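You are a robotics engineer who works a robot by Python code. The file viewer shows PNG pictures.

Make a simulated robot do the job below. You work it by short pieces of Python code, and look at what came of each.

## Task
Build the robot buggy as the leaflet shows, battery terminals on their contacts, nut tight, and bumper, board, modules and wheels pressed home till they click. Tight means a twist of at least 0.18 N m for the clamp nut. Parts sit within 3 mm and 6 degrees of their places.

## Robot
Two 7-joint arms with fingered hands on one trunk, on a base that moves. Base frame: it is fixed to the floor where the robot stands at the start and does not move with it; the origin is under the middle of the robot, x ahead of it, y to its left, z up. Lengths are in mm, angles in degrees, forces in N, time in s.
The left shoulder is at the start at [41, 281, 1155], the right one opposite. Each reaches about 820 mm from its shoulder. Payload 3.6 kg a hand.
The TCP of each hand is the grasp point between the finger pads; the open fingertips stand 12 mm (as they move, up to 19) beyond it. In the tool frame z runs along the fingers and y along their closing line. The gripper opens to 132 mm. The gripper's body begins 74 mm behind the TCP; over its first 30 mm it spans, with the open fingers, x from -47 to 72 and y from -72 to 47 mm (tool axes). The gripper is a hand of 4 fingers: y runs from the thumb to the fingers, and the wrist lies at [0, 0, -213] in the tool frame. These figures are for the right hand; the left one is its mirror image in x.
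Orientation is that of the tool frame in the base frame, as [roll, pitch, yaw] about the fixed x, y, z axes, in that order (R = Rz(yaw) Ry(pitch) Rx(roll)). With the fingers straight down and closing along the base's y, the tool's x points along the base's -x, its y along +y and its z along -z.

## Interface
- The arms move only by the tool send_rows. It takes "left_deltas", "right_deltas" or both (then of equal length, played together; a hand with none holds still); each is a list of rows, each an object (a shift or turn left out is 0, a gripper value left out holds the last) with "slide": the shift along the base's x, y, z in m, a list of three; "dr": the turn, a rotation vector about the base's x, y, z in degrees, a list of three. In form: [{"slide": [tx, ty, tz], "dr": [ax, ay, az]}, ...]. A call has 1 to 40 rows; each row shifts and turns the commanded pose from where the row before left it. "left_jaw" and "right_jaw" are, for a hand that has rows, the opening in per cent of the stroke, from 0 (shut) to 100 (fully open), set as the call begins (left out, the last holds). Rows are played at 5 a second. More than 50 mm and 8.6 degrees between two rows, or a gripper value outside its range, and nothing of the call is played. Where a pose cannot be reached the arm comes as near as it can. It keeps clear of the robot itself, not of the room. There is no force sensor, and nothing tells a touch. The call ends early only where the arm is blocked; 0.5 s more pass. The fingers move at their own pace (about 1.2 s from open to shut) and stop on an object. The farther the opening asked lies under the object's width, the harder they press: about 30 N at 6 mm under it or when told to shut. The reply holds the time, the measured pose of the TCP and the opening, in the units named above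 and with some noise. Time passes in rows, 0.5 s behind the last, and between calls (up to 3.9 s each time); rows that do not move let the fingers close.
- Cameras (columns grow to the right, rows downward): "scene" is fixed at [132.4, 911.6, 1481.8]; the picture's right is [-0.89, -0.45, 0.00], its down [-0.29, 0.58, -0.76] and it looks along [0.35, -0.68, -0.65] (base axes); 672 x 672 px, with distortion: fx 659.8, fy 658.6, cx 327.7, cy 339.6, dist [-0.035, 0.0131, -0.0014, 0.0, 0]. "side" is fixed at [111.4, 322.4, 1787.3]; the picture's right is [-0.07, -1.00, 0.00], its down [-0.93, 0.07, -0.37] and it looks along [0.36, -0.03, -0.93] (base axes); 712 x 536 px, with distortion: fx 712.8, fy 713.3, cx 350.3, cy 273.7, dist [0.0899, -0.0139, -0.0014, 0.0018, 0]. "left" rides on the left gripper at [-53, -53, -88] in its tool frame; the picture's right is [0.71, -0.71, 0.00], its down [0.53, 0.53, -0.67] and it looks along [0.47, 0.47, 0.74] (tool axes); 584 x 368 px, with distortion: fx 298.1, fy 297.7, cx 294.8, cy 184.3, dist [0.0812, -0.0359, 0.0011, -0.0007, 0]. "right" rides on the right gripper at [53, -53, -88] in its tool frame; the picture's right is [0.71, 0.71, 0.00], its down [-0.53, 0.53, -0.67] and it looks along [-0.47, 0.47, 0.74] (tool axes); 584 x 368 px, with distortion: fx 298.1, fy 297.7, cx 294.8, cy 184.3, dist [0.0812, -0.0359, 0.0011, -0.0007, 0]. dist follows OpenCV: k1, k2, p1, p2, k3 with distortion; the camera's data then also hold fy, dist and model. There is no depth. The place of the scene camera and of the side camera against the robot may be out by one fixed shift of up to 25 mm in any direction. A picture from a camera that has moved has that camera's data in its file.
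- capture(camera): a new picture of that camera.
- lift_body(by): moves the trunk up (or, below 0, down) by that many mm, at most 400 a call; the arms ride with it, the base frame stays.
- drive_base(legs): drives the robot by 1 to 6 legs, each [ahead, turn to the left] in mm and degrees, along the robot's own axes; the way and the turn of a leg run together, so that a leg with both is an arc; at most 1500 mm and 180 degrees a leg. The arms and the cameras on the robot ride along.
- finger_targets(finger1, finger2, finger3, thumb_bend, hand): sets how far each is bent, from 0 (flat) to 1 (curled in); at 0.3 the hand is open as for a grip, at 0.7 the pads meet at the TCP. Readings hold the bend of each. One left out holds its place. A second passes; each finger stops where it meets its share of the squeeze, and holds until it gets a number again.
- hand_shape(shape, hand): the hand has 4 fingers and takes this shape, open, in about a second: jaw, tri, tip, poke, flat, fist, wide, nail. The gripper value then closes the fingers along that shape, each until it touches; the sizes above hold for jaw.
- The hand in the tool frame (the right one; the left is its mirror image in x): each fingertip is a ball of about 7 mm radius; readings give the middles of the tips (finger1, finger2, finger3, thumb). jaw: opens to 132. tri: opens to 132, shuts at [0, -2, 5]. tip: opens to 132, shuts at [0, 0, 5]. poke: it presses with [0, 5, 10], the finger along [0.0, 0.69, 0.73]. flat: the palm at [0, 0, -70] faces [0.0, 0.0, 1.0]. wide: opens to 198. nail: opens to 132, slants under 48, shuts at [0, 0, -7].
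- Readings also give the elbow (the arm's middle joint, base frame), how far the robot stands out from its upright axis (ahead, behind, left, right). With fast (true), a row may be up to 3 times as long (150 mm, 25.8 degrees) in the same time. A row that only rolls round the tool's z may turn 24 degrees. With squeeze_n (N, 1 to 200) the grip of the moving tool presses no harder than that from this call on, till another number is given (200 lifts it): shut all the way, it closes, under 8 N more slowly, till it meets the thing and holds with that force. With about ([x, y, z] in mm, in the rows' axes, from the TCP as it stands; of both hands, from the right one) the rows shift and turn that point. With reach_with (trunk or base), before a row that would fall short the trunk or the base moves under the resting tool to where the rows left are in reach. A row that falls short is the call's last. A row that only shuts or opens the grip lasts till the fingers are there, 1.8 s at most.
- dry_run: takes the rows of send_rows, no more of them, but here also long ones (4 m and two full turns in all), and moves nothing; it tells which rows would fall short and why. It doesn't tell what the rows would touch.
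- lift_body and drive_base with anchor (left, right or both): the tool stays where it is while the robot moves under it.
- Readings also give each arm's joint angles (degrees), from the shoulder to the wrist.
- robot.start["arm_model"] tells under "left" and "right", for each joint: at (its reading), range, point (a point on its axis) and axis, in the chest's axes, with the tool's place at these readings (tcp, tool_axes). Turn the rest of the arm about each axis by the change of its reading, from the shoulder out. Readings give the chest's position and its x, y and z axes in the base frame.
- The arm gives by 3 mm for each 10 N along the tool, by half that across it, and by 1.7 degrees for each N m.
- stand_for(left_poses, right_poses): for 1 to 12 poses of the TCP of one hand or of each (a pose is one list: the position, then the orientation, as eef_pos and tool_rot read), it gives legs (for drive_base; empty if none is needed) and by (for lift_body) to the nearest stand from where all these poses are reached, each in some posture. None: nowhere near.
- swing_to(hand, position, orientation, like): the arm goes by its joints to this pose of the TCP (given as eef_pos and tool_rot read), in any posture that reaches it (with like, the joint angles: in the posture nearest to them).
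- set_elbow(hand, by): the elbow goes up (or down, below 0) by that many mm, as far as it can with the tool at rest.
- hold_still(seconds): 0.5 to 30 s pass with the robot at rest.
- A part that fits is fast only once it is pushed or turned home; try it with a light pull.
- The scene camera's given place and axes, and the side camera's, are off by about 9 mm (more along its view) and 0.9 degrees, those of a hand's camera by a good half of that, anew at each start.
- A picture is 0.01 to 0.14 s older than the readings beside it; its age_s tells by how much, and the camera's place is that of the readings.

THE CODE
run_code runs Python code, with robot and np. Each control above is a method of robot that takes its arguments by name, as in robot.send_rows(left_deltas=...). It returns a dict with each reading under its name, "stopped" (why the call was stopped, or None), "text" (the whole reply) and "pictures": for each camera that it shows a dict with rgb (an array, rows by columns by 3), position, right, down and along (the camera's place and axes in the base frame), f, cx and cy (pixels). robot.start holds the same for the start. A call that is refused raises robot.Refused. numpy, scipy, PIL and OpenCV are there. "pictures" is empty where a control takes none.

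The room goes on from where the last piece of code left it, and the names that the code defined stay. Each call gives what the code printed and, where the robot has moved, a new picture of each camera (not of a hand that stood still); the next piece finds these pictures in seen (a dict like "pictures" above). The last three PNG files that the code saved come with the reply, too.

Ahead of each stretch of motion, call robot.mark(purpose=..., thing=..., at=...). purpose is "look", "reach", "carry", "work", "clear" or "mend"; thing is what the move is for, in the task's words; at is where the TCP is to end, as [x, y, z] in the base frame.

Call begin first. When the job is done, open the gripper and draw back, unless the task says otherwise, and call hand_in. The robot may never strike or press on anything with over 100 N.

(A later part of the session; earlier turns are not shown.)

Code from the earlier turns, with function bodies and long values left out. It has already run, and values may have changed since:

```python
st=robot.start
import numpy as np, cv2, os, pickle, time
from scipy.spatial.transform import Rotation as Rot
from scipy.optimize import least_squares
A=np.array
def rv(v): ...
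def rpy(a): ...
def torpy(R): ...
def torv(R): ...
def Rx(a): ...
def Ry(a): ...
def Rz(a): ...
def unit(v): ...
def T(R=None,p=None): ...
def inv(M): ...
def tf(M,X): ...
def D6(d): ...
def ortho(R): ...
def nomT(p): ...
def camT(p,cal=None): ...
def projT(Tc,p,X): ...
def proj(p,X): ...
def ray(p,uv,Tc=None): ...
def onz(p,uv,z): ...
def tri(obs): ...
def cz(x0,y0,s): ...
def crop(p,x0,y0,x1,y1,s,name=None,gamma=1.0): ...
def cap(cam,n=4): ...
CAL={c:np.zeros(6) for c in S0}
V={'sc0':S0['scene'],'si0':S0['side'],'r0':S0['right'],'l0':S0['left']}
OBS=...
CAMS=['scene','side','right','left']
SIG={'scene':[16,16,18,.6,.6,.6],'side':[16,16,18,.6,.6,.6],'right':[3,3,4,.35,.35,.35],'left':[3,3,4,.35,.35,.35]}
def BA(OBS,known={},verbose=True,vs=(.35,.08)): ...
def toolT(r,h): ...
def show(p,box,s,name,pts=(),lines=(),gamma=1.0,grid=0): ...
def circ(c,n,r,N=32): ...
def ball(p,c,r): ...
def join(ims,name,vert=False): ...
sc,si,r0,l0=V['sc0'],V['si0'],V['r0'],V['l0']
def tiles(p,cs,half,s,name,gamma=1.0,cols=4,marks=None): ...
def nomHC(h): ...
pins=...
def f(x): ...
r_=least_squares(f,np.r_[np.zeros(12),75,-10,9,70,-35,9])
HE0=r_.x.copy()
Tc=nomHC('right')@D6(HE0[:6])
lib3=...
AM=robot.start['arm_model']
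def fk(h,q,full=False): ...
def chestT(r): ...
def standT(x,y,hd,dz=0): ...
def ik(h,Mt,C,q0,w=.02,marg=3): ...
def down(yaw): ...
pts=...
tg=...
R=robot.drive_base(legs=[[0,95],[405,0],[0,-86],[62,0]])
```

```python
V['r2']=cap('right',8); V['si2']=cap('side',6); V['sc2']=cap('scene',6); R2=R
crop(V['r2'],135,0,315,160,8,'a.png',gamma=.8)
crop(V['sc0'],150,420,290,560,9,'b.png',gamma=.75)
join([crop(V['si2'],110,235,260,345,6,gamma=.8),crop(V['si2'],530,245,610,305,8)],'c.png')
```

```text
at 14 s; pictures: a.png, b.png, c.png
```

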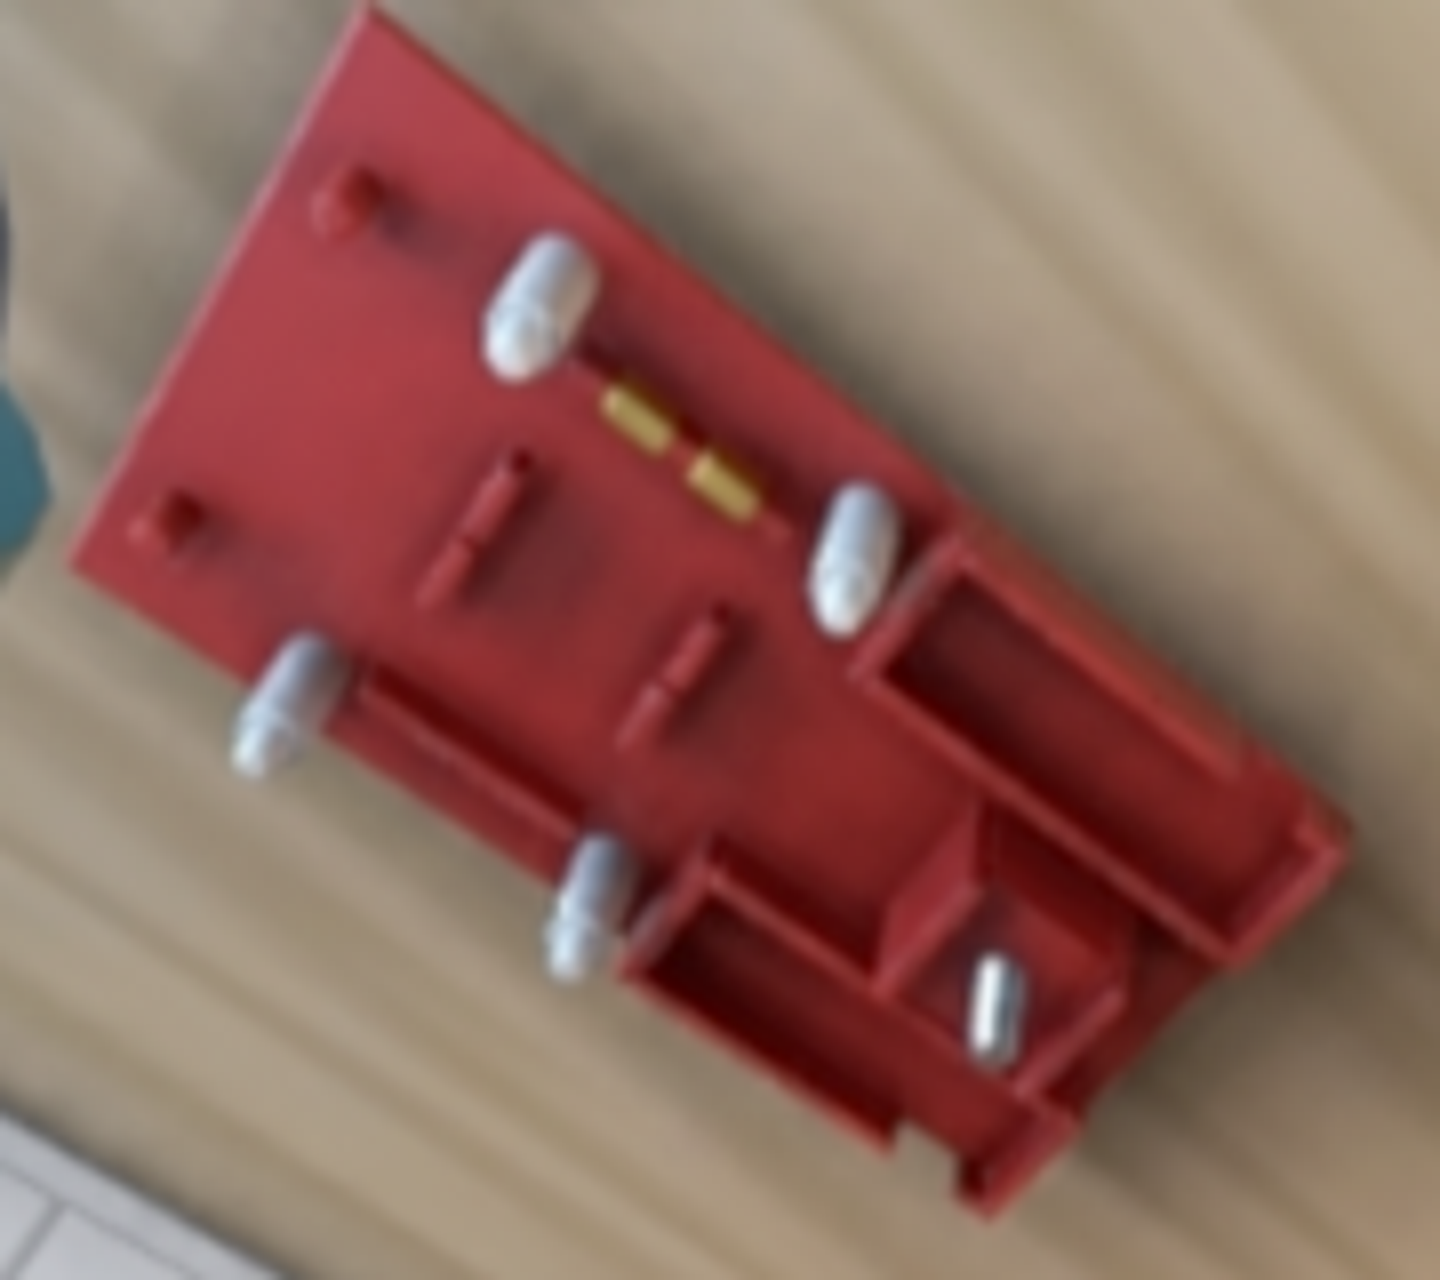

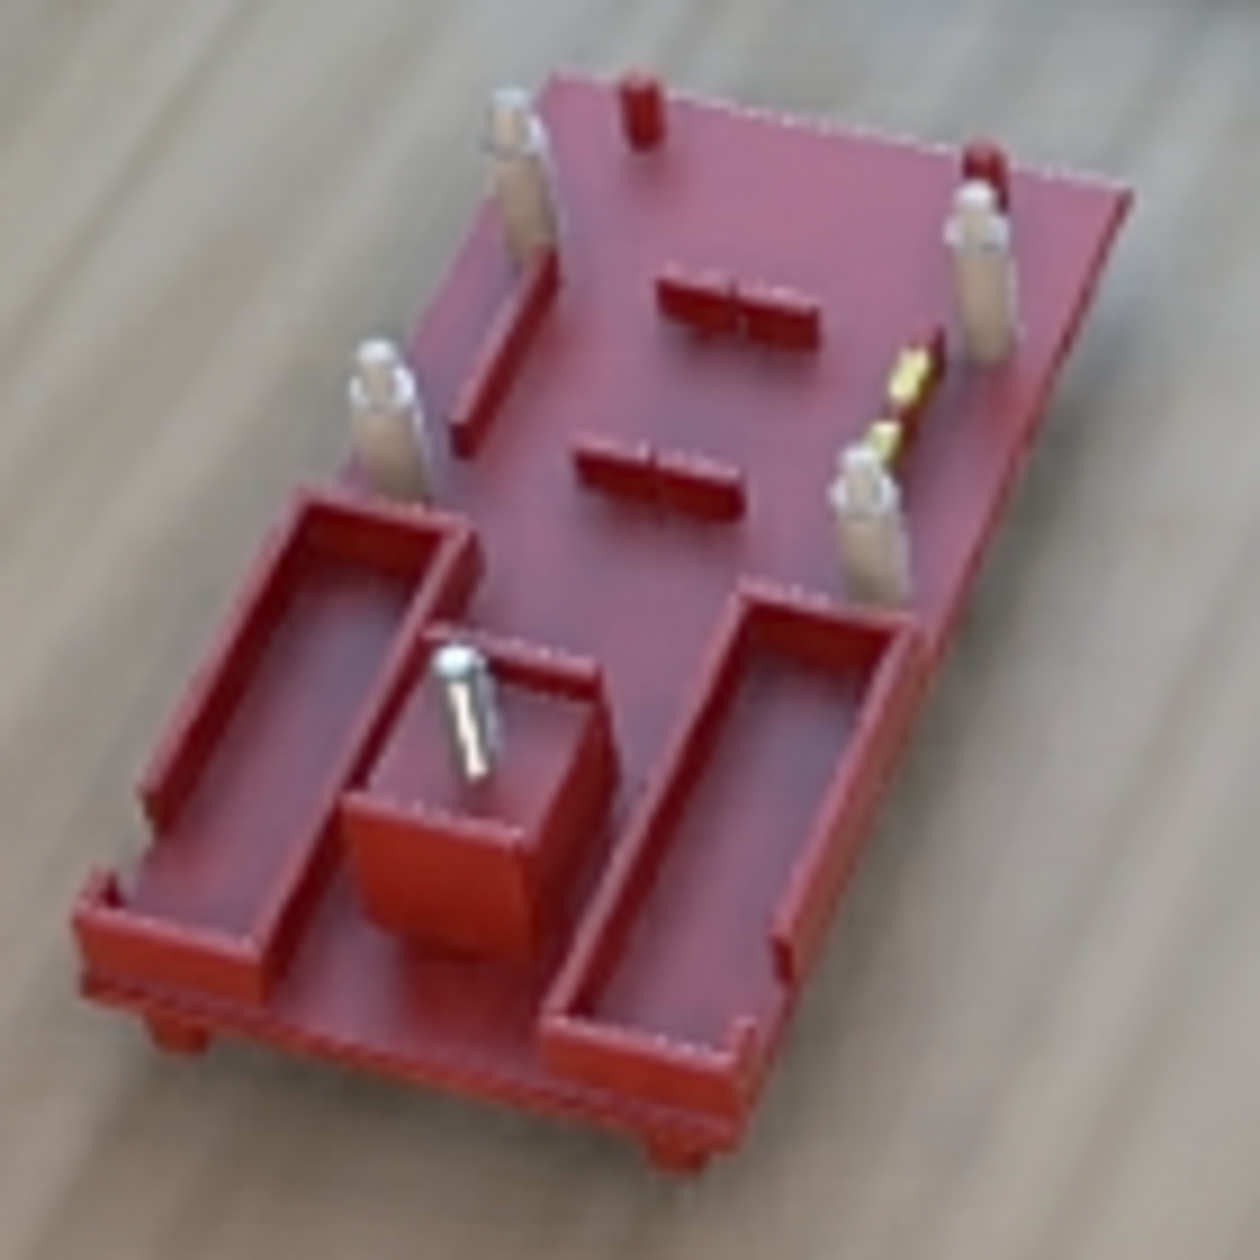

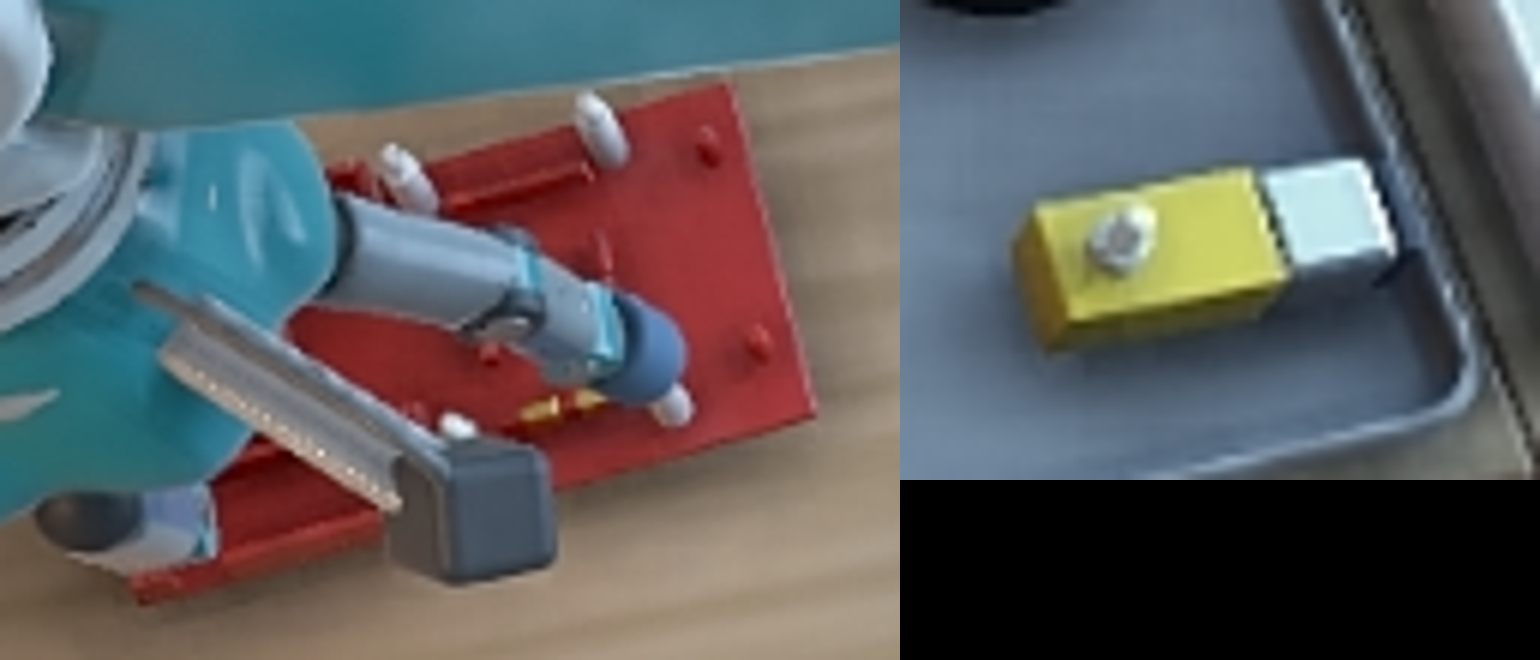

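```python
a=cz(135,0,8); b=cz(150,420,9); c=cz(110,235,6); l=cz(0,0,5); m=cz(530,245,8); r=cz(110,0,4); s0=cz(260,110,4); c0=cz(170,215,5)
OBS.update({
'chFR':{'sc0':b(1133,187),'r0':r(1210,933),'r2':a(367,-2),'si2':c(816,410)},
'chFL':{'sc0':b(553,72),'r0':r(1072,1027),'r2':a(68,570),'si2':c(729,82)},
'stud':{'sc0':b(453,660),'r0':r(1360,1143),'r2':a(992,1048),'l0':l(196,316)},
'sFL':{'sc0':b(508,97),'r2':a(250,762),'si2':c(586,101)},
'sRL':{'sc0':b(375,350),'r2':a(566,966),'si2':c(392,152)},
'sFR':{'sc0':b(974,192),'r2':a(512,360)},
'sRR':{'sc0':b(859,457),'r2':a(836,617),'si2':c(453,422),'l0':l(512,130)},
'pegL':{'sc0':b(639,84),'r2':a(153,532),'si2':c(704,138)},
'pegR':{'sc0':b(984,152),'r2':a(335,215),'si2':c(755,336)},
'pkL_ro':{'sc0':b(73,913),'r2':a(985,1222),'l0':l(30,265)},
'pkL_ri':{'sc0':b(256,960),'r2':a(1081,1134),'l0':l(172,330)},
'pkL_fo':{'sc0':b(303,486),'r2':a(617,972)},
'pkL_fi':{'sc0':b(473,520),'r2':a(705,865),'l0':l(190,30)},
'pkR_ro':{'sc0':b(738,1070),'r2':a(1350,850)},
'pkR_ri':{'sc0':b(541,1020),'r2':a(1232,972)},
'pkR_fo':{'sc0':b(920,620),'r2':a(953,532)},
'pkR_fi':{'sc0':b(741,580),'r2':a(848,676)},
'ped_rl':{'sc0':b(341,800),'r2':a(1025,1105)},
'ped_rr':{'sc0':b(527,845),'r2':a(1128,998)},
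'ped_fl':{'sc0':b(428,625),'r2':a(872,992)},
'ped_fr':{'sc0':b(599,662),'r2':a(975,880)},
'm2s':{'si2':m(1120-900,243),'r0':r(328,238)},
'm2a':{'si2':m(1032-900,208),'r0':r(357,277)},
'm2b':{'si2':m(1068-900,320),'r0':r(403,207)},
'm2c':{'si2':m(1250-900,168),'r0':r(217,183)},
'm2d':{'si2':m(1288-900,280),'r0':r(251,106)},
'm2e':{'si2':m(1363-900,158),'r0':r(139,117)},
'm2f':{'si2':m(1397-900,255),'r0':r(169,46)},
'm1a':{'si0':s0(563,720),'sc0':c0(884,626),'r0':r(887,676)},
'm1c':{'si0':s0(580,826),'sc0':c0(1013,648),'r0':r(972,604)},
'm1d':{'si0':s0(643,817),'sc0':c0(1030,610),'r0':r(925,562)},
})
PRI={c:np.zeros(6) for c in CAMS}
src=open('/workdir/lib.py').read()
src=src.replace("for c in CAMS: e.append(cal[c]/SIG[c])","for c in CAMS: e.append(cal[c]/SIG[c])\n        e.append(EXTRA(cal,x[-NE:]))").replace("x0=np.concatenate([CAL[c] for c in CAMS]+[np.zeros(6*len(hv))]+X0)","x0=np.concatenate([CAL[c] for c in CAMS]+[np.zeros(6*len(hv))]+X0+[XE]); NE=len(XE)").replace("X=x[n0:].reshape(-1,3); e=[]","X=x[n0:-NE].reshape(-1,3); e=[]").replace("X=r.x[n0:].reshape(-1,3)","X=r.x[n0:-NE].reshape(-1,3); XE[:]=r.x[-NE:]")
open('/workdir/lib.py','w').write(src); exec(src)
XE=HE0[12:].copy()
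def EXTRA(cal,x):
    e=[]; g={'d':x[0:3],'m':x[3:6]}
    for h in ['right','left']:
        Tc=nomHC(h)@D6(cal[h]); p=V[h[0]+'0']
        X=A([[fd[0]*g[j][0]+sd[0]*g[j][2],fd[1]*g[j][0]+sd[1]*g[j][2],g[j][1]] for fd,sd,j,uv in pins[h]])
        e.append(((projT(Tc,p,X)-A([q[3] for q in pins[h]]))/1.5).ravel())
    return np.concatenate(e)
for v in V: V[v].pop('Tfix',None)
SIG['right']=SIG['left']=[4,4,6,.45,.45,.45]
PT=BA(OBS,vs=(.7,.1)); print(XE)
```

```text
scene [-4.91 10.79 -0.17  0.26  0.15  0.6 ] +- [3.85 4.95 4.25 0.27 0.24 0.25]
side [ 3.22 -0.73  8.94 -0.22 -0.24  0.33] +- [5.91 5.62 4.43 0.34 0.31 0.13]
right [-3.08  0.21  1.08 -0.7   0.2   0.02] +- [0.4  2.49 3.26 0.2  0.21 0.15]
left [  5.25  -2.59 -11.09  -0.38   0.2    0.57] +- [0.48 2.56 3.44 0.27 0.27 0.19]
nut [621.51 282.99 833.61] sd [1.73 2.02 4.33] err [0.  0.1 0.1]
w1 [547.81 287.76 840.55] sd [1.55 1.97 4.19] err [0.7 0.6 0.3]
w2 [533.8   14.67 841.9 ] sd [1.83 1.93 4.51] err [0.1 0.3 0.2]
bA [576.74 146.05 825.71] sd [1.71 1.98 4.35] err [0.1 0.  0.1]
bB [539.44 119.29 825.54] sd [1.66 1.95 4.33] err [0.2 0.2 0.2]
bC [499.42 173.67 824.88] sd [1.53 1.93 4.2 ] err [0.1 0.2 0.1]
bD [537.11 201.05 825.29] sd [1.58 1.96 4.23] err [0.2 0.1 0.3]
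bump1 [444.54 287.22 833.37] sd [1.37 1.92 4.06] err [0.3 0.2 0.3]
bump2 [397.14 309.28 833.29] sd [1.33 1.97 4.02] err [0.1 0.1]
bar [419.46 106.91 828.2 ] sd [1.47 1.87 4.22] err [0.3 0.2 0.2]
m1s [439.51 217.84 855.11] sd [1.36 1.91 4.06] err [1.  0.3 0.3]
can1 [607.27 231.31 838.43] sd [1.7  2.   4.32] err [0.2 0.1 0.3]
can2 [619.28 207.84 838.78] sd [1.74 2.01 4.35] err [0.1 0.1 0.1]
stud [465.64 581.13 872.65] sd [1.43 2.05 4.13] err [0.2 0.7 0.6 0.6]
chFR [449.02 446.44 832.14] sd [1.41 1.92 4.12] err [0.1 0.5 0.5 0.6]
chFL [534.96 465.57 833.03] sd [1.6  2.01 4.22] err [0.1 0.6 0.5 0.3]
sFL [519.   493.65 863.51] sd [1.58 1.97 4.21] err [0.  0.1 0.1]
sRL [509.56 538.53 862.88] sd [1.58 2.02 4.21] err [0.  0.2 0.3]
sFR [452.2  480.34 863.94] sd [1.41 1.89 4.16] err [0.1 0.1]
sRR [443.86 523.86 859.24] sd [1.44 1.97 4.24] err [ 0.7  2.1  0.6 13.1]
pegL [515.99 469.2  843.29] sd [1.59 1.98 4.25] err [0.2 0.4 0.4]
pegR [465.29 458.73 843.69] sd [1.45 1.92 4.19] err [0.  0.1 0.1]
pkL_ro [502.64 618.08 843.62] sd [1.65 2.19 4.24] err [0.3 0.5 0.5]
pkL_ri [477.76 613.45 843.42] sd [1.57 2.15 4.21] err [0.1 0.6 0.3]
pkL_fo [516.79 549.53 842.62] sd [1.65 2.07 4.26] err [0.1 0.1]
pkL_fi [492.38 544.75 843.89] sd [1.52 2.02 4.2 ] err [0.1 0.2 0.1]
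pkR_ro [415.63 599.48 842.21] sd [1.46 2.08 4.15] err [0.2 0.2]
pkR_ri [441.21 604.72 843.06] sd [1.51 2.11 4.17] err [0.1 0.1]
pkR_fo [431.72 530.79 841.19] sd [1.44 1.97 4.16] err [0.2 0.2]
pkR_fi [456.01 536.47 842.47] sd [1.49 1.99 4.18] err [0.1 0.1]
ped_rl [474.3  596.96 858.43] sd [1.55 2.11 4.19] err [0.3 0.4]
ped_rr [450.09 592.01 858.06] sd [1.5  2.08 4.16] err [0.4 0.4]
ped_fl [480.35 569.4  857.38] sd [1.54 2.05 4.18] err [0. 0.]
ped_fr [456.63 564.81 857.78] sd [1.5  2.03 4.17] err [0.5 0.5]
m2s [453.99  11.21 849.08] sd [1.93 1.85 4.86] err [1.9 0.6]
m2a [463.16  22.19 838.25] sd [1.83 1.86 4.74] err [0.2 0.2]
m2b [439.7   20.39 838.67] sd [1.8  1.85 4.8 ] err [1.2 0.5]
m2c [465.79 -15.03 842.6 ] sd [2.02 1.87 5.05] err [0.1 0.1]
m2d [444.98 -18.15 840.49] sd [1.98 1.86 5.19] err [0.2 0.1]
m2e [466.95 -35.63 839.67] sd [2.18 1.93 5.34] err [0.1 0.1]
m2f [448.18 -38.   838.62] sd [2.19 1.93 5.56] err [0.6 0.3]
m1a [450.93 229.53 837.82] sd [1.39 1.94 4.13] err [0.6 0.7 1. ]
m1c [410.85 226.02 839.76] sd [1.35 1.92 4.05] err [0.7 0.5 0.4]
m1d [413.49 204.05 836.35] sd [1.36 1.92 4.09] err [0.4 0.6 0.6]
[ 68.84 -19.58   7.06  58.9  -46.03   7.54]
at 14 s; pictures: none, as the robot has not moved
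```

```python
del OBS['sRR']['l0']
PT=BA(OBS,vs=(.7,.1),verbose=False)
ydir=unit(((PT['chFL']-PT['chFR'])+(PT['pkL_ro']-PT['pkR_ro']))*[1,1,0])
xdir=unit(((PT['chFL']+PT['chFR'])-(PT['pkL_ro']+PT['pkR_ro']))*[1,1,0])
yaw=np.degrees(np.arctan2(xdir[1],xdir[0])); print(yaw,np.degrees(np.arctan2(ydir[1],ydir[0]))-90)
CH=T(Rz(yaw),[*PT['stud'][:2],(PT['chFL'][2]+PT['chFR'][2])/2]); print(CH)
for k in PT:
    if PT[k][1]>420: print(k,tf(inv(CH),PT[k]))
crop(V['r0'],120,0,230,80,12,'a.png',gamma=.7)
crop(V['sc2'],335,235,440,395,8,'b.png',gamma=.8)
crop(V['si2'],520,235,620,315,12,'c.png',gamma=.8)
```

```text
-77.8980879965135 -77.70742855239243
[[  0.21   0.98   0.   466.1 ]
 [ -0.98   0.21  -0.   582.85]
 [ -0.     0.     1.   831.55]
 [  0.     0.     0.     1.  ]]
stud [ 0.   0.  39.8]
chFR [127.72 -44.4   -0.31]
chFL [127.    43.6    0.31]
sFL [96.24 33.87 31.02]
sRL [50.43 34.05 30.43]
sFR [ 95.33 -34.24  31.7 ]
sRR [ 50.13 -33.62  29.87]
pegL [119.46  25.76  10.8 ]
pegR [119.06 -26.02  11.49]
pkL_ro [-28.44  44.19  10.53]
pkL_ri [-29.05  18.82  10.32]
pkL_fo [41.28 43.41  9.96]
pkL_fi [41.15 18.8  10.62]
pkR_ro [-28.58 -44.99   9.85]
pkR_ri [-28.37 -18.88  10.61]
pkR_fo [ 41.82 -43.68   8.9 ]
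pkR_fi [ 41.35 -18.75  10.08]
ped_rl [-13.86  11.87  25.9 ]
ped_rr [-14.07 -12.85  25.61]
ped_fl [14.31 11.98 24.85]
ped_fr [ 13.85 -12.18  25.35]
at 14 s; pictures: a.png, b.png, c.png
```

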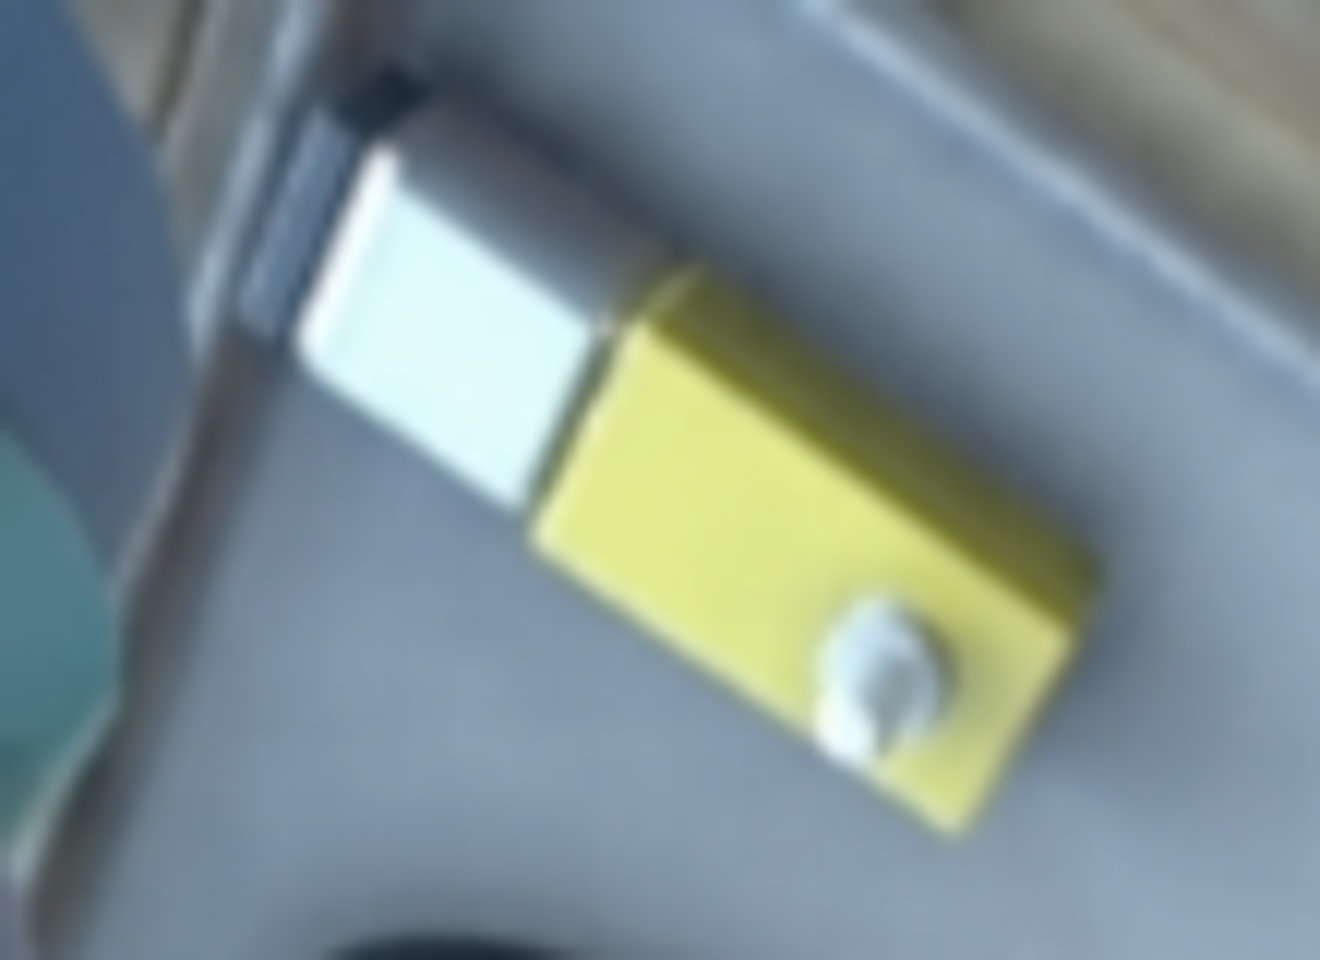

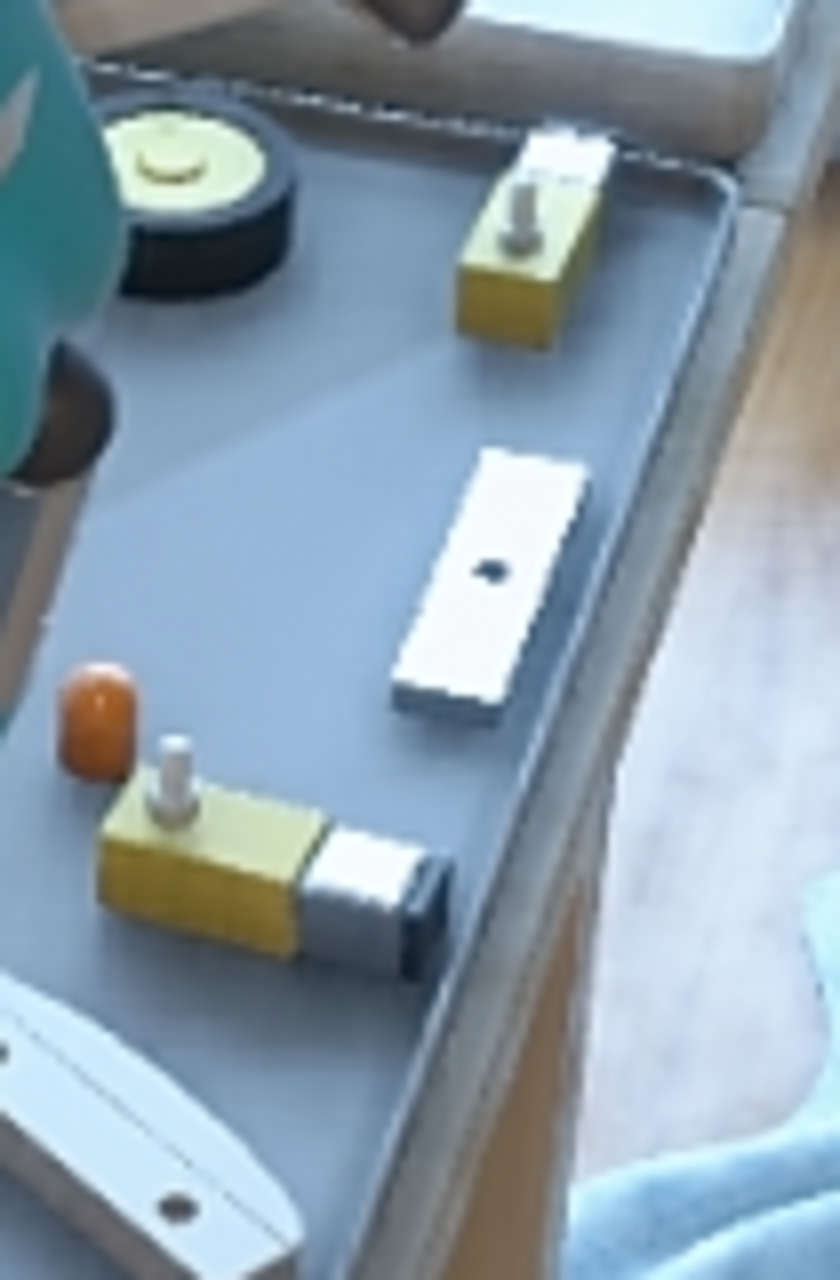

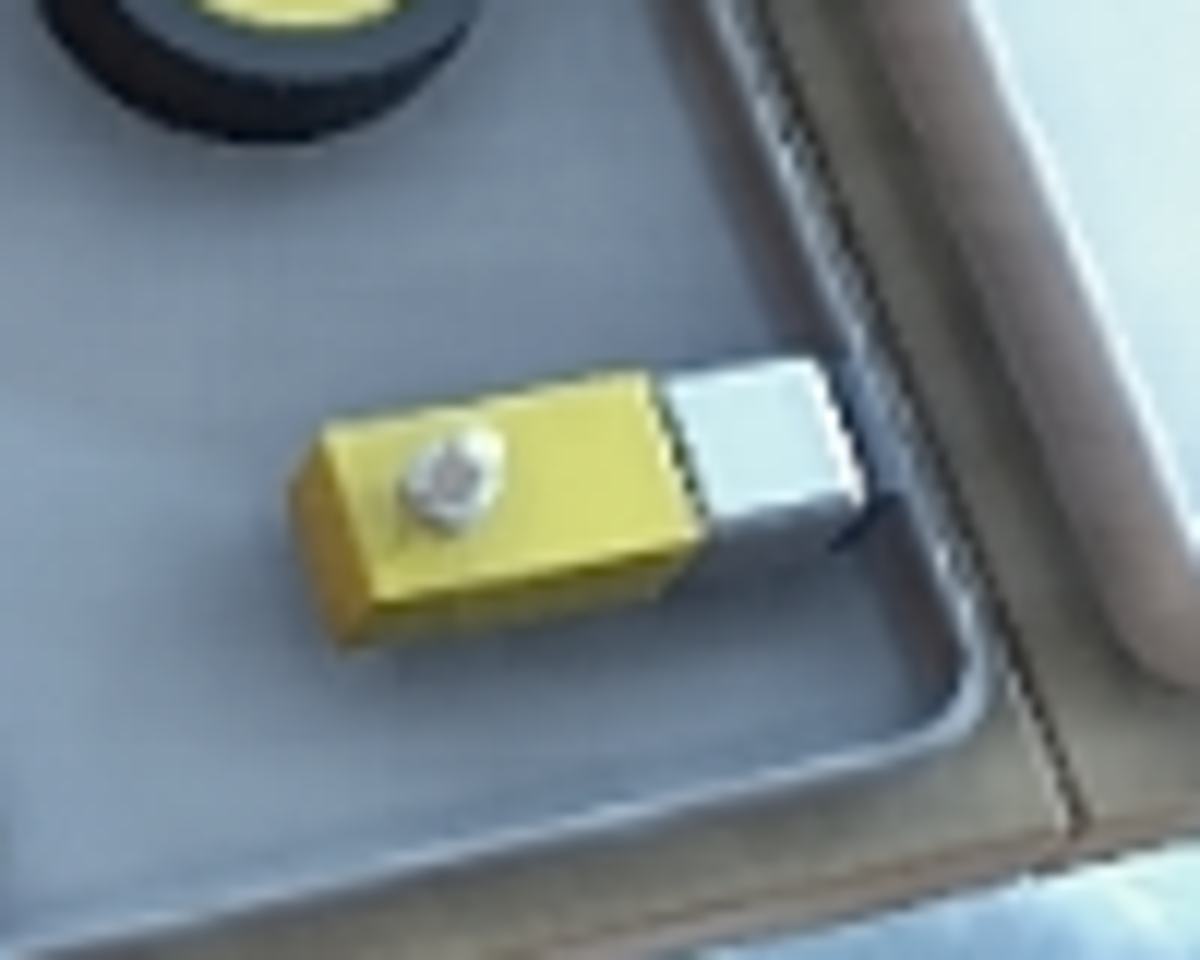

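```python
lib4=r'''
from scipy.spatial.transform import Slerp
from scipy.interpolate import PchipInterpolator
def frame(z,y,p=(0,0,0)):
    z=unit(z); y=unit(A(y,float)-np.dot(y,z)*z); return T(np.stack([np.cross(y,z),y,z],1),p)
def sh(M,d): M=M.copy(); M[:3,3]+=d; return M
def tl(M,d): return M@T(None,d)
def dist(M,N): return np.linalg.norm(M[:3,3]-N[:3,3]),np.linalg.norm(torv(M[:3,:3]@N[:3,:3].T))
def dense(way,v,w):
    cs=[0]
    for M,N in zip(way[:-1],way[1:]):
        d,a=dist(M,N); cs.append(cs[-1]+max(d/v,a/w,1e-4))
    cs=A(cs); s=np.linspace(0,cs[-1],400)
    P=A([M[:3,3] for M in way]); pp=np.stack([np.interp(s,cs,P[:,k]) for k in range(3)],1)
    q=Slerp(cs,Rot.from_matrix([M[:3,:3] for M in way]))(s).as_quat()
    for i in range(1,len(q)):
        if q[i]@q[i-1]<0: q[i]=-q[i]
    if len(way)>2:
        k=int(min(np.diff(cs).min()*.35,1.2)/cs[-1]*400)
        if k>0:
            def sm(x):
                xp=np.vstack([2*x[0]-x[k:0:-1],x,2*x[-1]-x[-2:-k-2:-1]]); ker=np.ones(2*k+1)/(2*k+1)
                return np.stack([np.convolve(xp[:,j],ker,'valid') for j in range(x.shape[1])],1)
            pp=sm(pp); q=sm(q)
    return s,pp,q
def ease(n,ramp=3):
    w=A([min(1,(i+.7)/ramp,(n-i-.3)/ramp) for i in range(n)]); return np.r_[0,np.cumsum(w)]/w.sum()
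def sample(way,n,v,w,ramp):
    s,pp,q=dense(way,v,w); u=ease(n,ramp)*s[-1]
    out=[T(Rot.from_quat([np.interp(x,s,q[:,k]) for k in range(4)]).as_matrix(),[np.interp(x,s,pp[:,k]) for k in range(3)]) for x in u]
    out[0]=way[0]; out[-1]=way[-1]; return out
def nrows(way,v,w,ramp):
    L=dense(way,v,w)[0][-1]; n=1
    while np.diff(ease(n,ramp)).max()*L>1.0: n+=1
    return n
def rows(Ms): return [{'slide':[float(x) for x in (N[:3,3]-M[:3,3])/1000],'dr':[float(x) for x in torv(N[:3,:3]@M[:3,:3].T)]} for M,N in zip(Ms[:-1],Ms[1:])]
def plan(left=None,right=None,v=40,w=7.5,ramp=3,n=None,wait=0):
    W={h:[CMD[h]]+(x if isinstance(x,list) else [x]) for h,x in (('left',left),('right',right)) if x is not None}
    N=max([nrows(x,v,w,ramp) for x in W.values()]+[n or 1])
    return {h:(lambda S:S+[S[-1]]*wait)(sample(x,N,v,w,ramp)) for h,x in W.items()}
def jpath(h,Ms,q=None):
    q=A(R[h+'_joint angles'] if q is None else q,float); C=chestT(R); out=[]
    for M in Ms: q,e=ik(h,M,C,q,marg=0.5); out.append(np.r_[q,e])
    return A(out)
def dry(pl):
    r=robot.dry_run(**{h+'_deltas':rows(S) for h,S in pl.items()}); return r['text']
def status(r,hs=('left','right')):
    for h in hs:
        M=toolT(r,h); e=M[:3,3]-CMD[h][:3,3]; a=torv(M[:3,:3]@CMD[h][:3,:3].T)
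        print(h,'pos',M[:3,3],'err',e,a,'open',r[h+'_opening'],r[h+'_shape'],'q',A(r[h+'_joint angles']).round(0))
        print('   tips',A(r[h+'_fingertips']).round(1).tolist(),'bend',r[h+'_bend'])
    print('t',r['clock'],'stopped',r['stopped'],'chest z',r['chest position'][2])
def run(pl,lj=None,rj=None,sq=None,quiet=False,**kw):
    global R
    N=len(next(iter(pl.values())))-1
    for i in range(0,N,40):
        a=dict(kw)
        for h,S in pl.items(): a[h+'_deltas']=rows(S[i:i+41])
        if lj is not None: a['left_jaw']=float(np.clip(lj/1.32,0,100))
        if rj is not None: a['right_jaw']=float(np.clip(rj/1.32,0,100))
        if sq is not None: a['squeeze_n']=sq
        R=robot.send_rows(**a)
        for h,S in pl.items(): CMD[h]=S[min(i+40,N)]
        LOG.append({'cmd':{h:CMD[h].copy() for h in CMD},'r':{k:x for k,x in R.items() if k!='pictures'}})
        first=R['text'].split('\n')[0]
        if R['stopped'] or not first.startswith('clock'): print('!!',R['stopped'],'|',R['text'][:R['text'].find('clock')])
        if R['stopped']: break
    if not quiet: status(R,tuple(pl))
    return R
def go(left=None,right=None,lj=None,rj=None,sq=None,quiet=False,**kw): return run(plan(left,right,**kw),lj,rj,sq,quiet)
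def grip(h,mm,sq=None,n=1,quiet=False):
    return run({h:[CMD[h]]*(n+1)},mm if h=='left' else None,mm if h=='right' else None,sq,quiet)
def snap(name,cam,n=4):
    p=cap(cam,n); p['cmd']={h:CMD[h].copy() for h in CMD}; p['R']={k:x for k,x in R.items() if k!='pictures'}; V[name]=p; return p
def HC(h): return nomHC(h)@D6(CAL[h])
def mark(purpose,thing,M): robot.mark(purpose=purpose,thing=thing,at=[float(x) for x in (M[:3,3] if np.ndim(M)==2 else M)])
'''
open('/workdir/lib.py','a').write(lib4); exec(lib4)
CMD={h:toolT(R,h) for h in ['left','right']}; LOG=[]
Z=A([0,0,1.])
L2=Rz(-84)[:,0]; U2=np.cross(L2,Z)
G2=frame(-Z,U2,[453.8,-0.6,842])
def hand_over(P,az,tilt,kind,ly=1,ry=1):
    a=Rz(az)[:,0]   # horizontal direction toward the right hand
    S=np.sin(np.radians(tilt))*a+np.cos(np.radians(tilt))*Z; U=-np.cos(np.radians(tilt))*a+np.sin(np.radians(tilt))*Z
    L=np.cross(S,U) if kind=='L' else np.cross(U,S)
    return frame(-S,ry*U,A(P)+L*22+S*7),frame(-U,ly*S,A(P)+L*54+U*10),L,S,U
for az in (-60,-82,-110):
  for ly in (1,-1):
    HR,HL,L,S,U=hand_over([430,380,960],az,50,'L',ly)
    qr=jpath('right',sample([CMD['right'],sh(G2,[0,0,100]),G2,sh(G2,[0,0,100]),HR],16,40,7.5,1))
    FL=frame(-Z,ly*CH[:3,1],tf(CH,[28,31.5,30]))
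    ql=jpath('left',sample([CMD['left'],HL,FL],14,40,7.5,1))
    print(az,ly,'R end',qr[-1].round(0),'maxerr',qr[:,7].max().round(0),'j7',qr[:,6].min().round(0),qr[:,6].max().round(0))
    print('     L',ql[[7,-1]].round(0).tolist(),'maxerr',ql[:,7].max().round(0),'j7',ql[:,6].min().round(0),ql[:,6].max().round(0))
print(robot.dry_run(right_deltas=rows(plan(right=sh(G2,[0,0,100]))['right'])))
```

```text
-60 1 R end [ 47.  47. -37. 108. 108. -78. -54.   0.] maxerr 0.0 j7 -148.0 7.0
     L [[66.0, 30.0, -52.0, 138.0, -126.0, 97.0, -102.0, 0.0], [68.0, 25.0, -59.0, 80.0, -112.0, 96.0, -113.0, 0.0]] maxerr 9.0 j7 -136.0 -35.0
-60 -1 R end [ 47.  47. -37. 108. 108. -78. -54.   0.] maxerr 0.0 j7 -148.0 7.0
     L [[64.0, 22.0, -55.0, 123.0, -125.0, 83.0, 31.0, 0.0], [62.0, 20.0, -49.0, 80.0, -120.0, 103.0, 64.0, 0.0]] maxerr 0.0 j7 -35.0 64.0
-82 1 R end [ 39.  51. -34. 123.  91. -65. -27.   0.] maxerr 0.0 j7 -148.0 7.0
     L [[70.0, 44.0, -56.0, 117.0, -78.0, 69.0, 130.0, 0.0], [44.0, -5.0, 8.0, 77.0, -163.0, 114.0, 171.0, 149.0]] maxerr 149.0 j7 -35.0 171.0
-82 -1 R end [ 39.  51. -34. 123.  91. -65. -27.   0.] maxerr 0.0 j7 -148.0 7.0
     L [[61.0, 22.0, -52.0, 115.0, -113.0, 77.0, 7.0, 0.0], [63.0, 21.0, -50.0, 80.0, -120.0, 102.0, 64.0, 0.0]] maxerr 0.0 j7 -35.0 64.0
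-110 1 R end [ 32.  43. -32. 139.  55. -72.  13.   0.] maxerr 0.0 j7 -148.0 13.0
     L [[74.0, 34.0, -61.0, 102.0, -71.0, 72.0, 124.0, 0.0], [121.0, 20.0, -146.0, 100.0, 23.0, 6.0, 171.0, 89.0]] maxerr 89.0 j7 -35.0 171.0
-110 -1 R end [ 32.  43. -32. 139.  55. -72.  13.   0.] maxerr 0.0 j7 -148.0 13.0
     L [[60.0, 25.0, -48.0, 104.0, -96.0, 82.0, -19.0, 0.0], [64.0, 22.0, -52.0, 80.0, -118.0, 101.0, 65.0, 0.0]] maxerr 0.0 j7 -35.0 65.0
{'stopped': None, 'text': 'every row is in reach\nright fingertips at the last pose, as now bent (base frame): [[453.0, 16.0, 980.0], [383.0, -9.0, 936.0], [444.0, 96.0, 953.0], [527.0, 7.0, 936.0]]', 'every row is in reach': '', 'right fingertips at the last pose, as now bent (base frame)': [[453.0, 16.0, 980.0], [383.0, -9.0, 936.0], [444.0, 96.0, 953.0], [527.0, 7.0, 936.0]], 'pictures': {}}
at 14 s; pictures: scene, side
```

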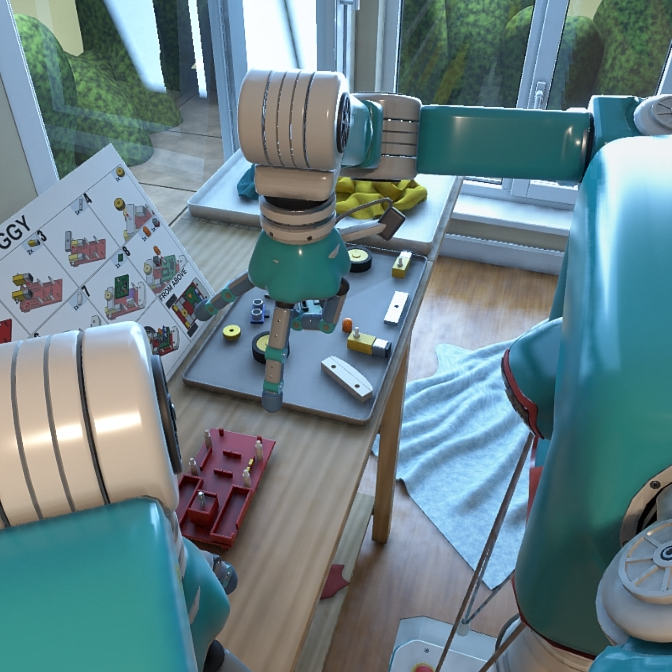

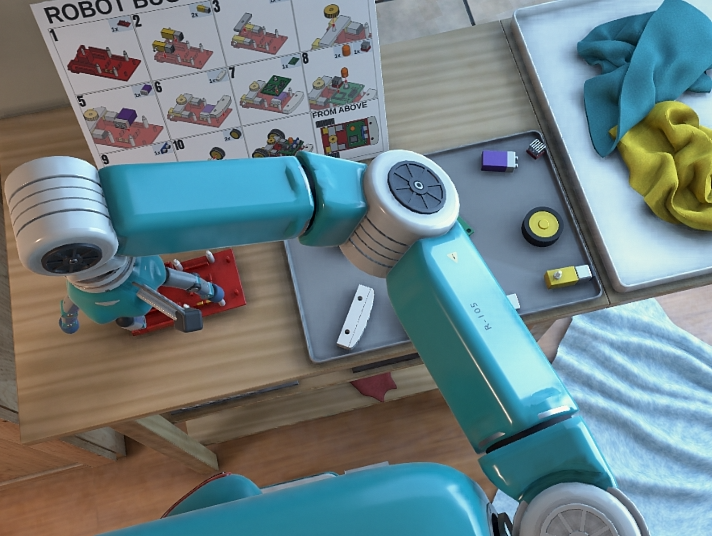

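```python
mark('reach','motor',G2)
R=robot.hand_shape(shape='tip',hand='right')
go(right=[sh(G2,[-20,150,150]),sh(G2,[0,0,70])],rj=48,sq=14)
snap('r3','right');snap('si3','side');snap('sc3','scene')
p=V['r3']; tips=tf(toolT(R,'right'),R['right_fingertips'])
show(p,(0,0,584,368),2.5,'a.png',pts=[PT[k] for k in ['m2s','m2a','m2b','m2c','m2d','bar','m1s','bump1','bump2']],lines=[ball(p,t,7) for t in tips[[1,3]]])
```

```text
right pos [453.2  -1.7 911.9] err [-0.6 -1.1 -0.1] [ 0.12 -0.19  0.1 ] open 48.8 tip q [  44.   98.  -54.  114.   94.  -74. -148.]
   tips [[93.1, 0.1, -6.9], [0.4, 29.8, 4.5], [-91.4, -0.1, -5.5], [0.5, -30.6, 5.2]] bend [0.07, 0.55, 0.09, 0.55]
t 18.8 stopped None chest z 1149.1
at 19 s; pictures: scene, right, side, a.png
```

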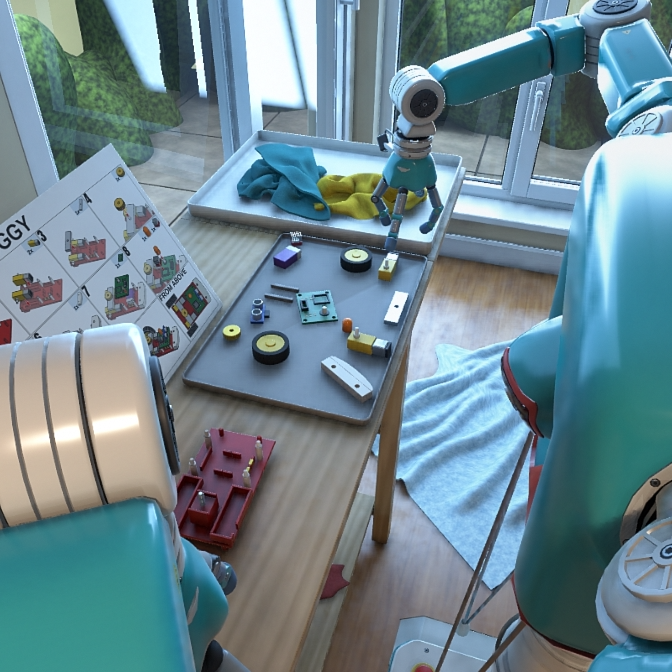

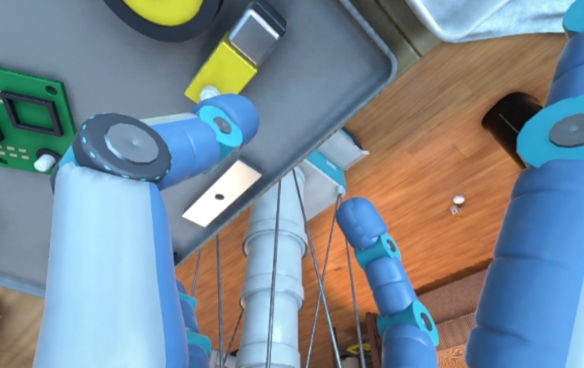

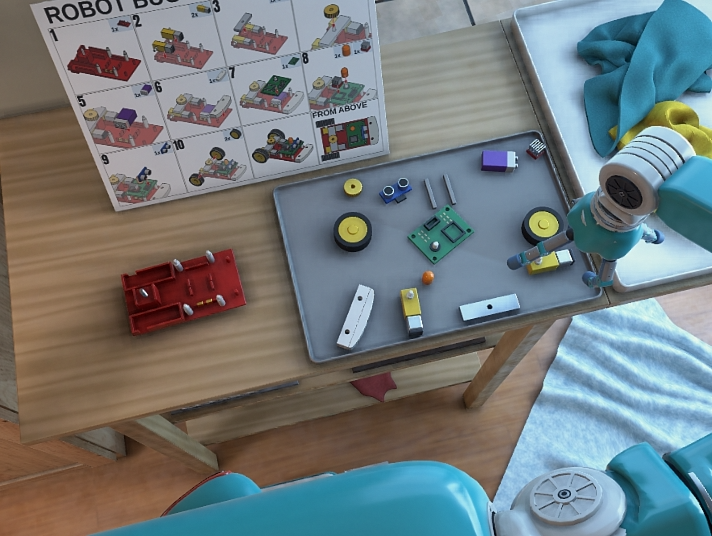

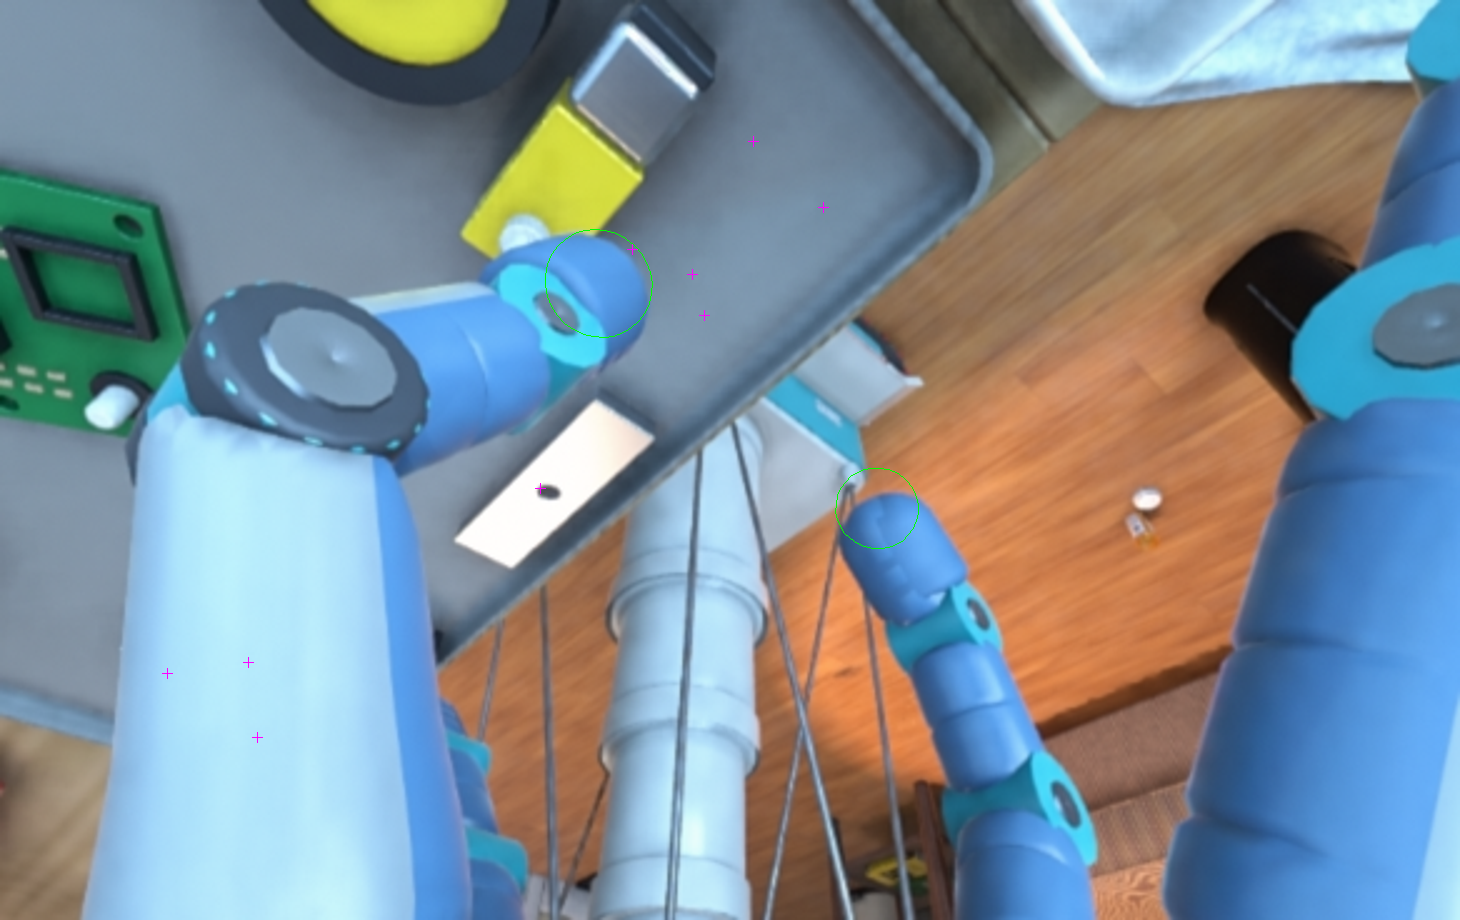

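```python
print(R['text'])
c0_=CMD['right'].copy(); CMD['right']=toolT(R2,'right')
pl=plan(right=[sh(G2,[-20,150,150]),sh(G2,[0,0,70])]); CMD['right']=c0_
print(A([np.r_[M[:3,3],torpy(M[:3,:3])] for M in pl['right']]))
d=np.abs(V['sc3']['rgb'].astype(int)-V['sc0']['rgb'].astype(int)).sum(2).clip(0,255).astype(np.uint8)
d2=np.abs(V['si3']['rgb'].astype(int)-V['si0']['rgb'].astype(int)).sum(2).clip(0,255).astype(np.uint8)
join([crop(np.dstack([d]*3),140,120,470,570,2),crop(np.dstack([d2]*3),260,0,712,380,2)],'a.png')
join([crop(V['si2'],500,180,660,320,5),crop(V['si3'],500,180,660,320,5)],'b.png')
```

```text
clock: 18.8
left_eef_pos: [281.1, 830.6, 1095.4]
left_tool_rot: [-180.0, -0.1, -171.6]
left_opening: 131.9
left_shape: jaw
left_bend: [0.3, 0.3, 0.3, 0.3]
left_fingertips: [[-72.8, -0.4, 4.9], [0.2, 73.3, 4.8], [72.4, 0.4, 4.9], [0.2, -73.0, 4.3]]
left_joint angles: [47.4, 89.4, -12.9, 125.8, -67.3, 111.4, -35.5]
left_elbow: [79.9, 1003.6, 1195.8]
right_eef_pos: [453.2, -1.7, 911.9]
right_tool_rot: [-179.8, 0.1, -83.9]
right_opening: 48.8
right_shape: tip
right_bend: [0.07, 0.55, 0.09, 0.55]
right_fingertips: [[93.1, 0.1, -6.9], [0.4, 29.8, 4.5], [-91.4, -0.1, -5.5], [0.5, -30.6, 5.2]]
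right_joint angles: [43.9, 97.6, -53.7, 114.5, 93.9, -74.0, -148.1]
right_elbow: [216.5, -153.0, 1200.7]
right joints allow a turn about the tool's z of: [320.0, -20.0]
trunk travel left (down, up): [-425.0, 251.0]
robot x, y, heading: [27.8, 408.7, 8.3]
stands out: [438.0, 259.0, 645.0, 654.0]
chest position: [34.7, 412.3, 1149.1]
chest axes: [[0.9892, 0.1436, -0.0286], [-0.1437, 0.9896, -0.0001], [0.0283, 0.0042, 0.9996]]
[[ 364.1   519.3  1076.9  -180.     -0.1  -171.8 ]
 [ 365.45  512.11 1075.25  180.     -0.1  -170.1 ]
 [ 368.74  494.66 1071.24  180.     -0.09 -165.95]
 [ 373.97  466.94 1064.88  179.99   -0.09 -159.37]
 [ 379.77  436.14 1057.81  179.99   -0.08 -152.06]
 [ 385.57  405.34 1050.74  179.98   -0.07 -144.75]
 [ 391.38  374.54 1043.67  179.98   -0.06 -137.44]
 [ 397.18  343.74 1036.61  179.98   -0.05 -130.13]
 [ 402.98  312.94 1029.54  179.98   -0.04 -122.82]
 [ 408.79  282.14 1022.47  179.98   -0.03 -115.51]
 [ 414.59  251.34 1015.4   179.98   -0.03 -108.2 ]
 [ 420.39  220.54 1008.33  179.99   -0.02 -100.89]
 [ 426.2   189.74 1001.26  179.99   -0.01  -93.58]
 [ 431.78  158.35  992.21  180.     -0.    -87.56]
 [ 436.87  125.61  978.72  180.     -0.    -84.46]
 [ 441.5    91.65  961.2   180.      0.    -84.  ]
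 [ 446.06   57.48  942.98  180.      0.    -84.  ]
 [ 450.16   26.73  926.58  180.      0.    -84.  ]
 [ 452.74    7.37  916.25  180.      0.    -84.  ]
 [ 453.8    -0.6   912.    180.      0.    -84.  ]]
at 19 s; pictures: a.png, b.png
```

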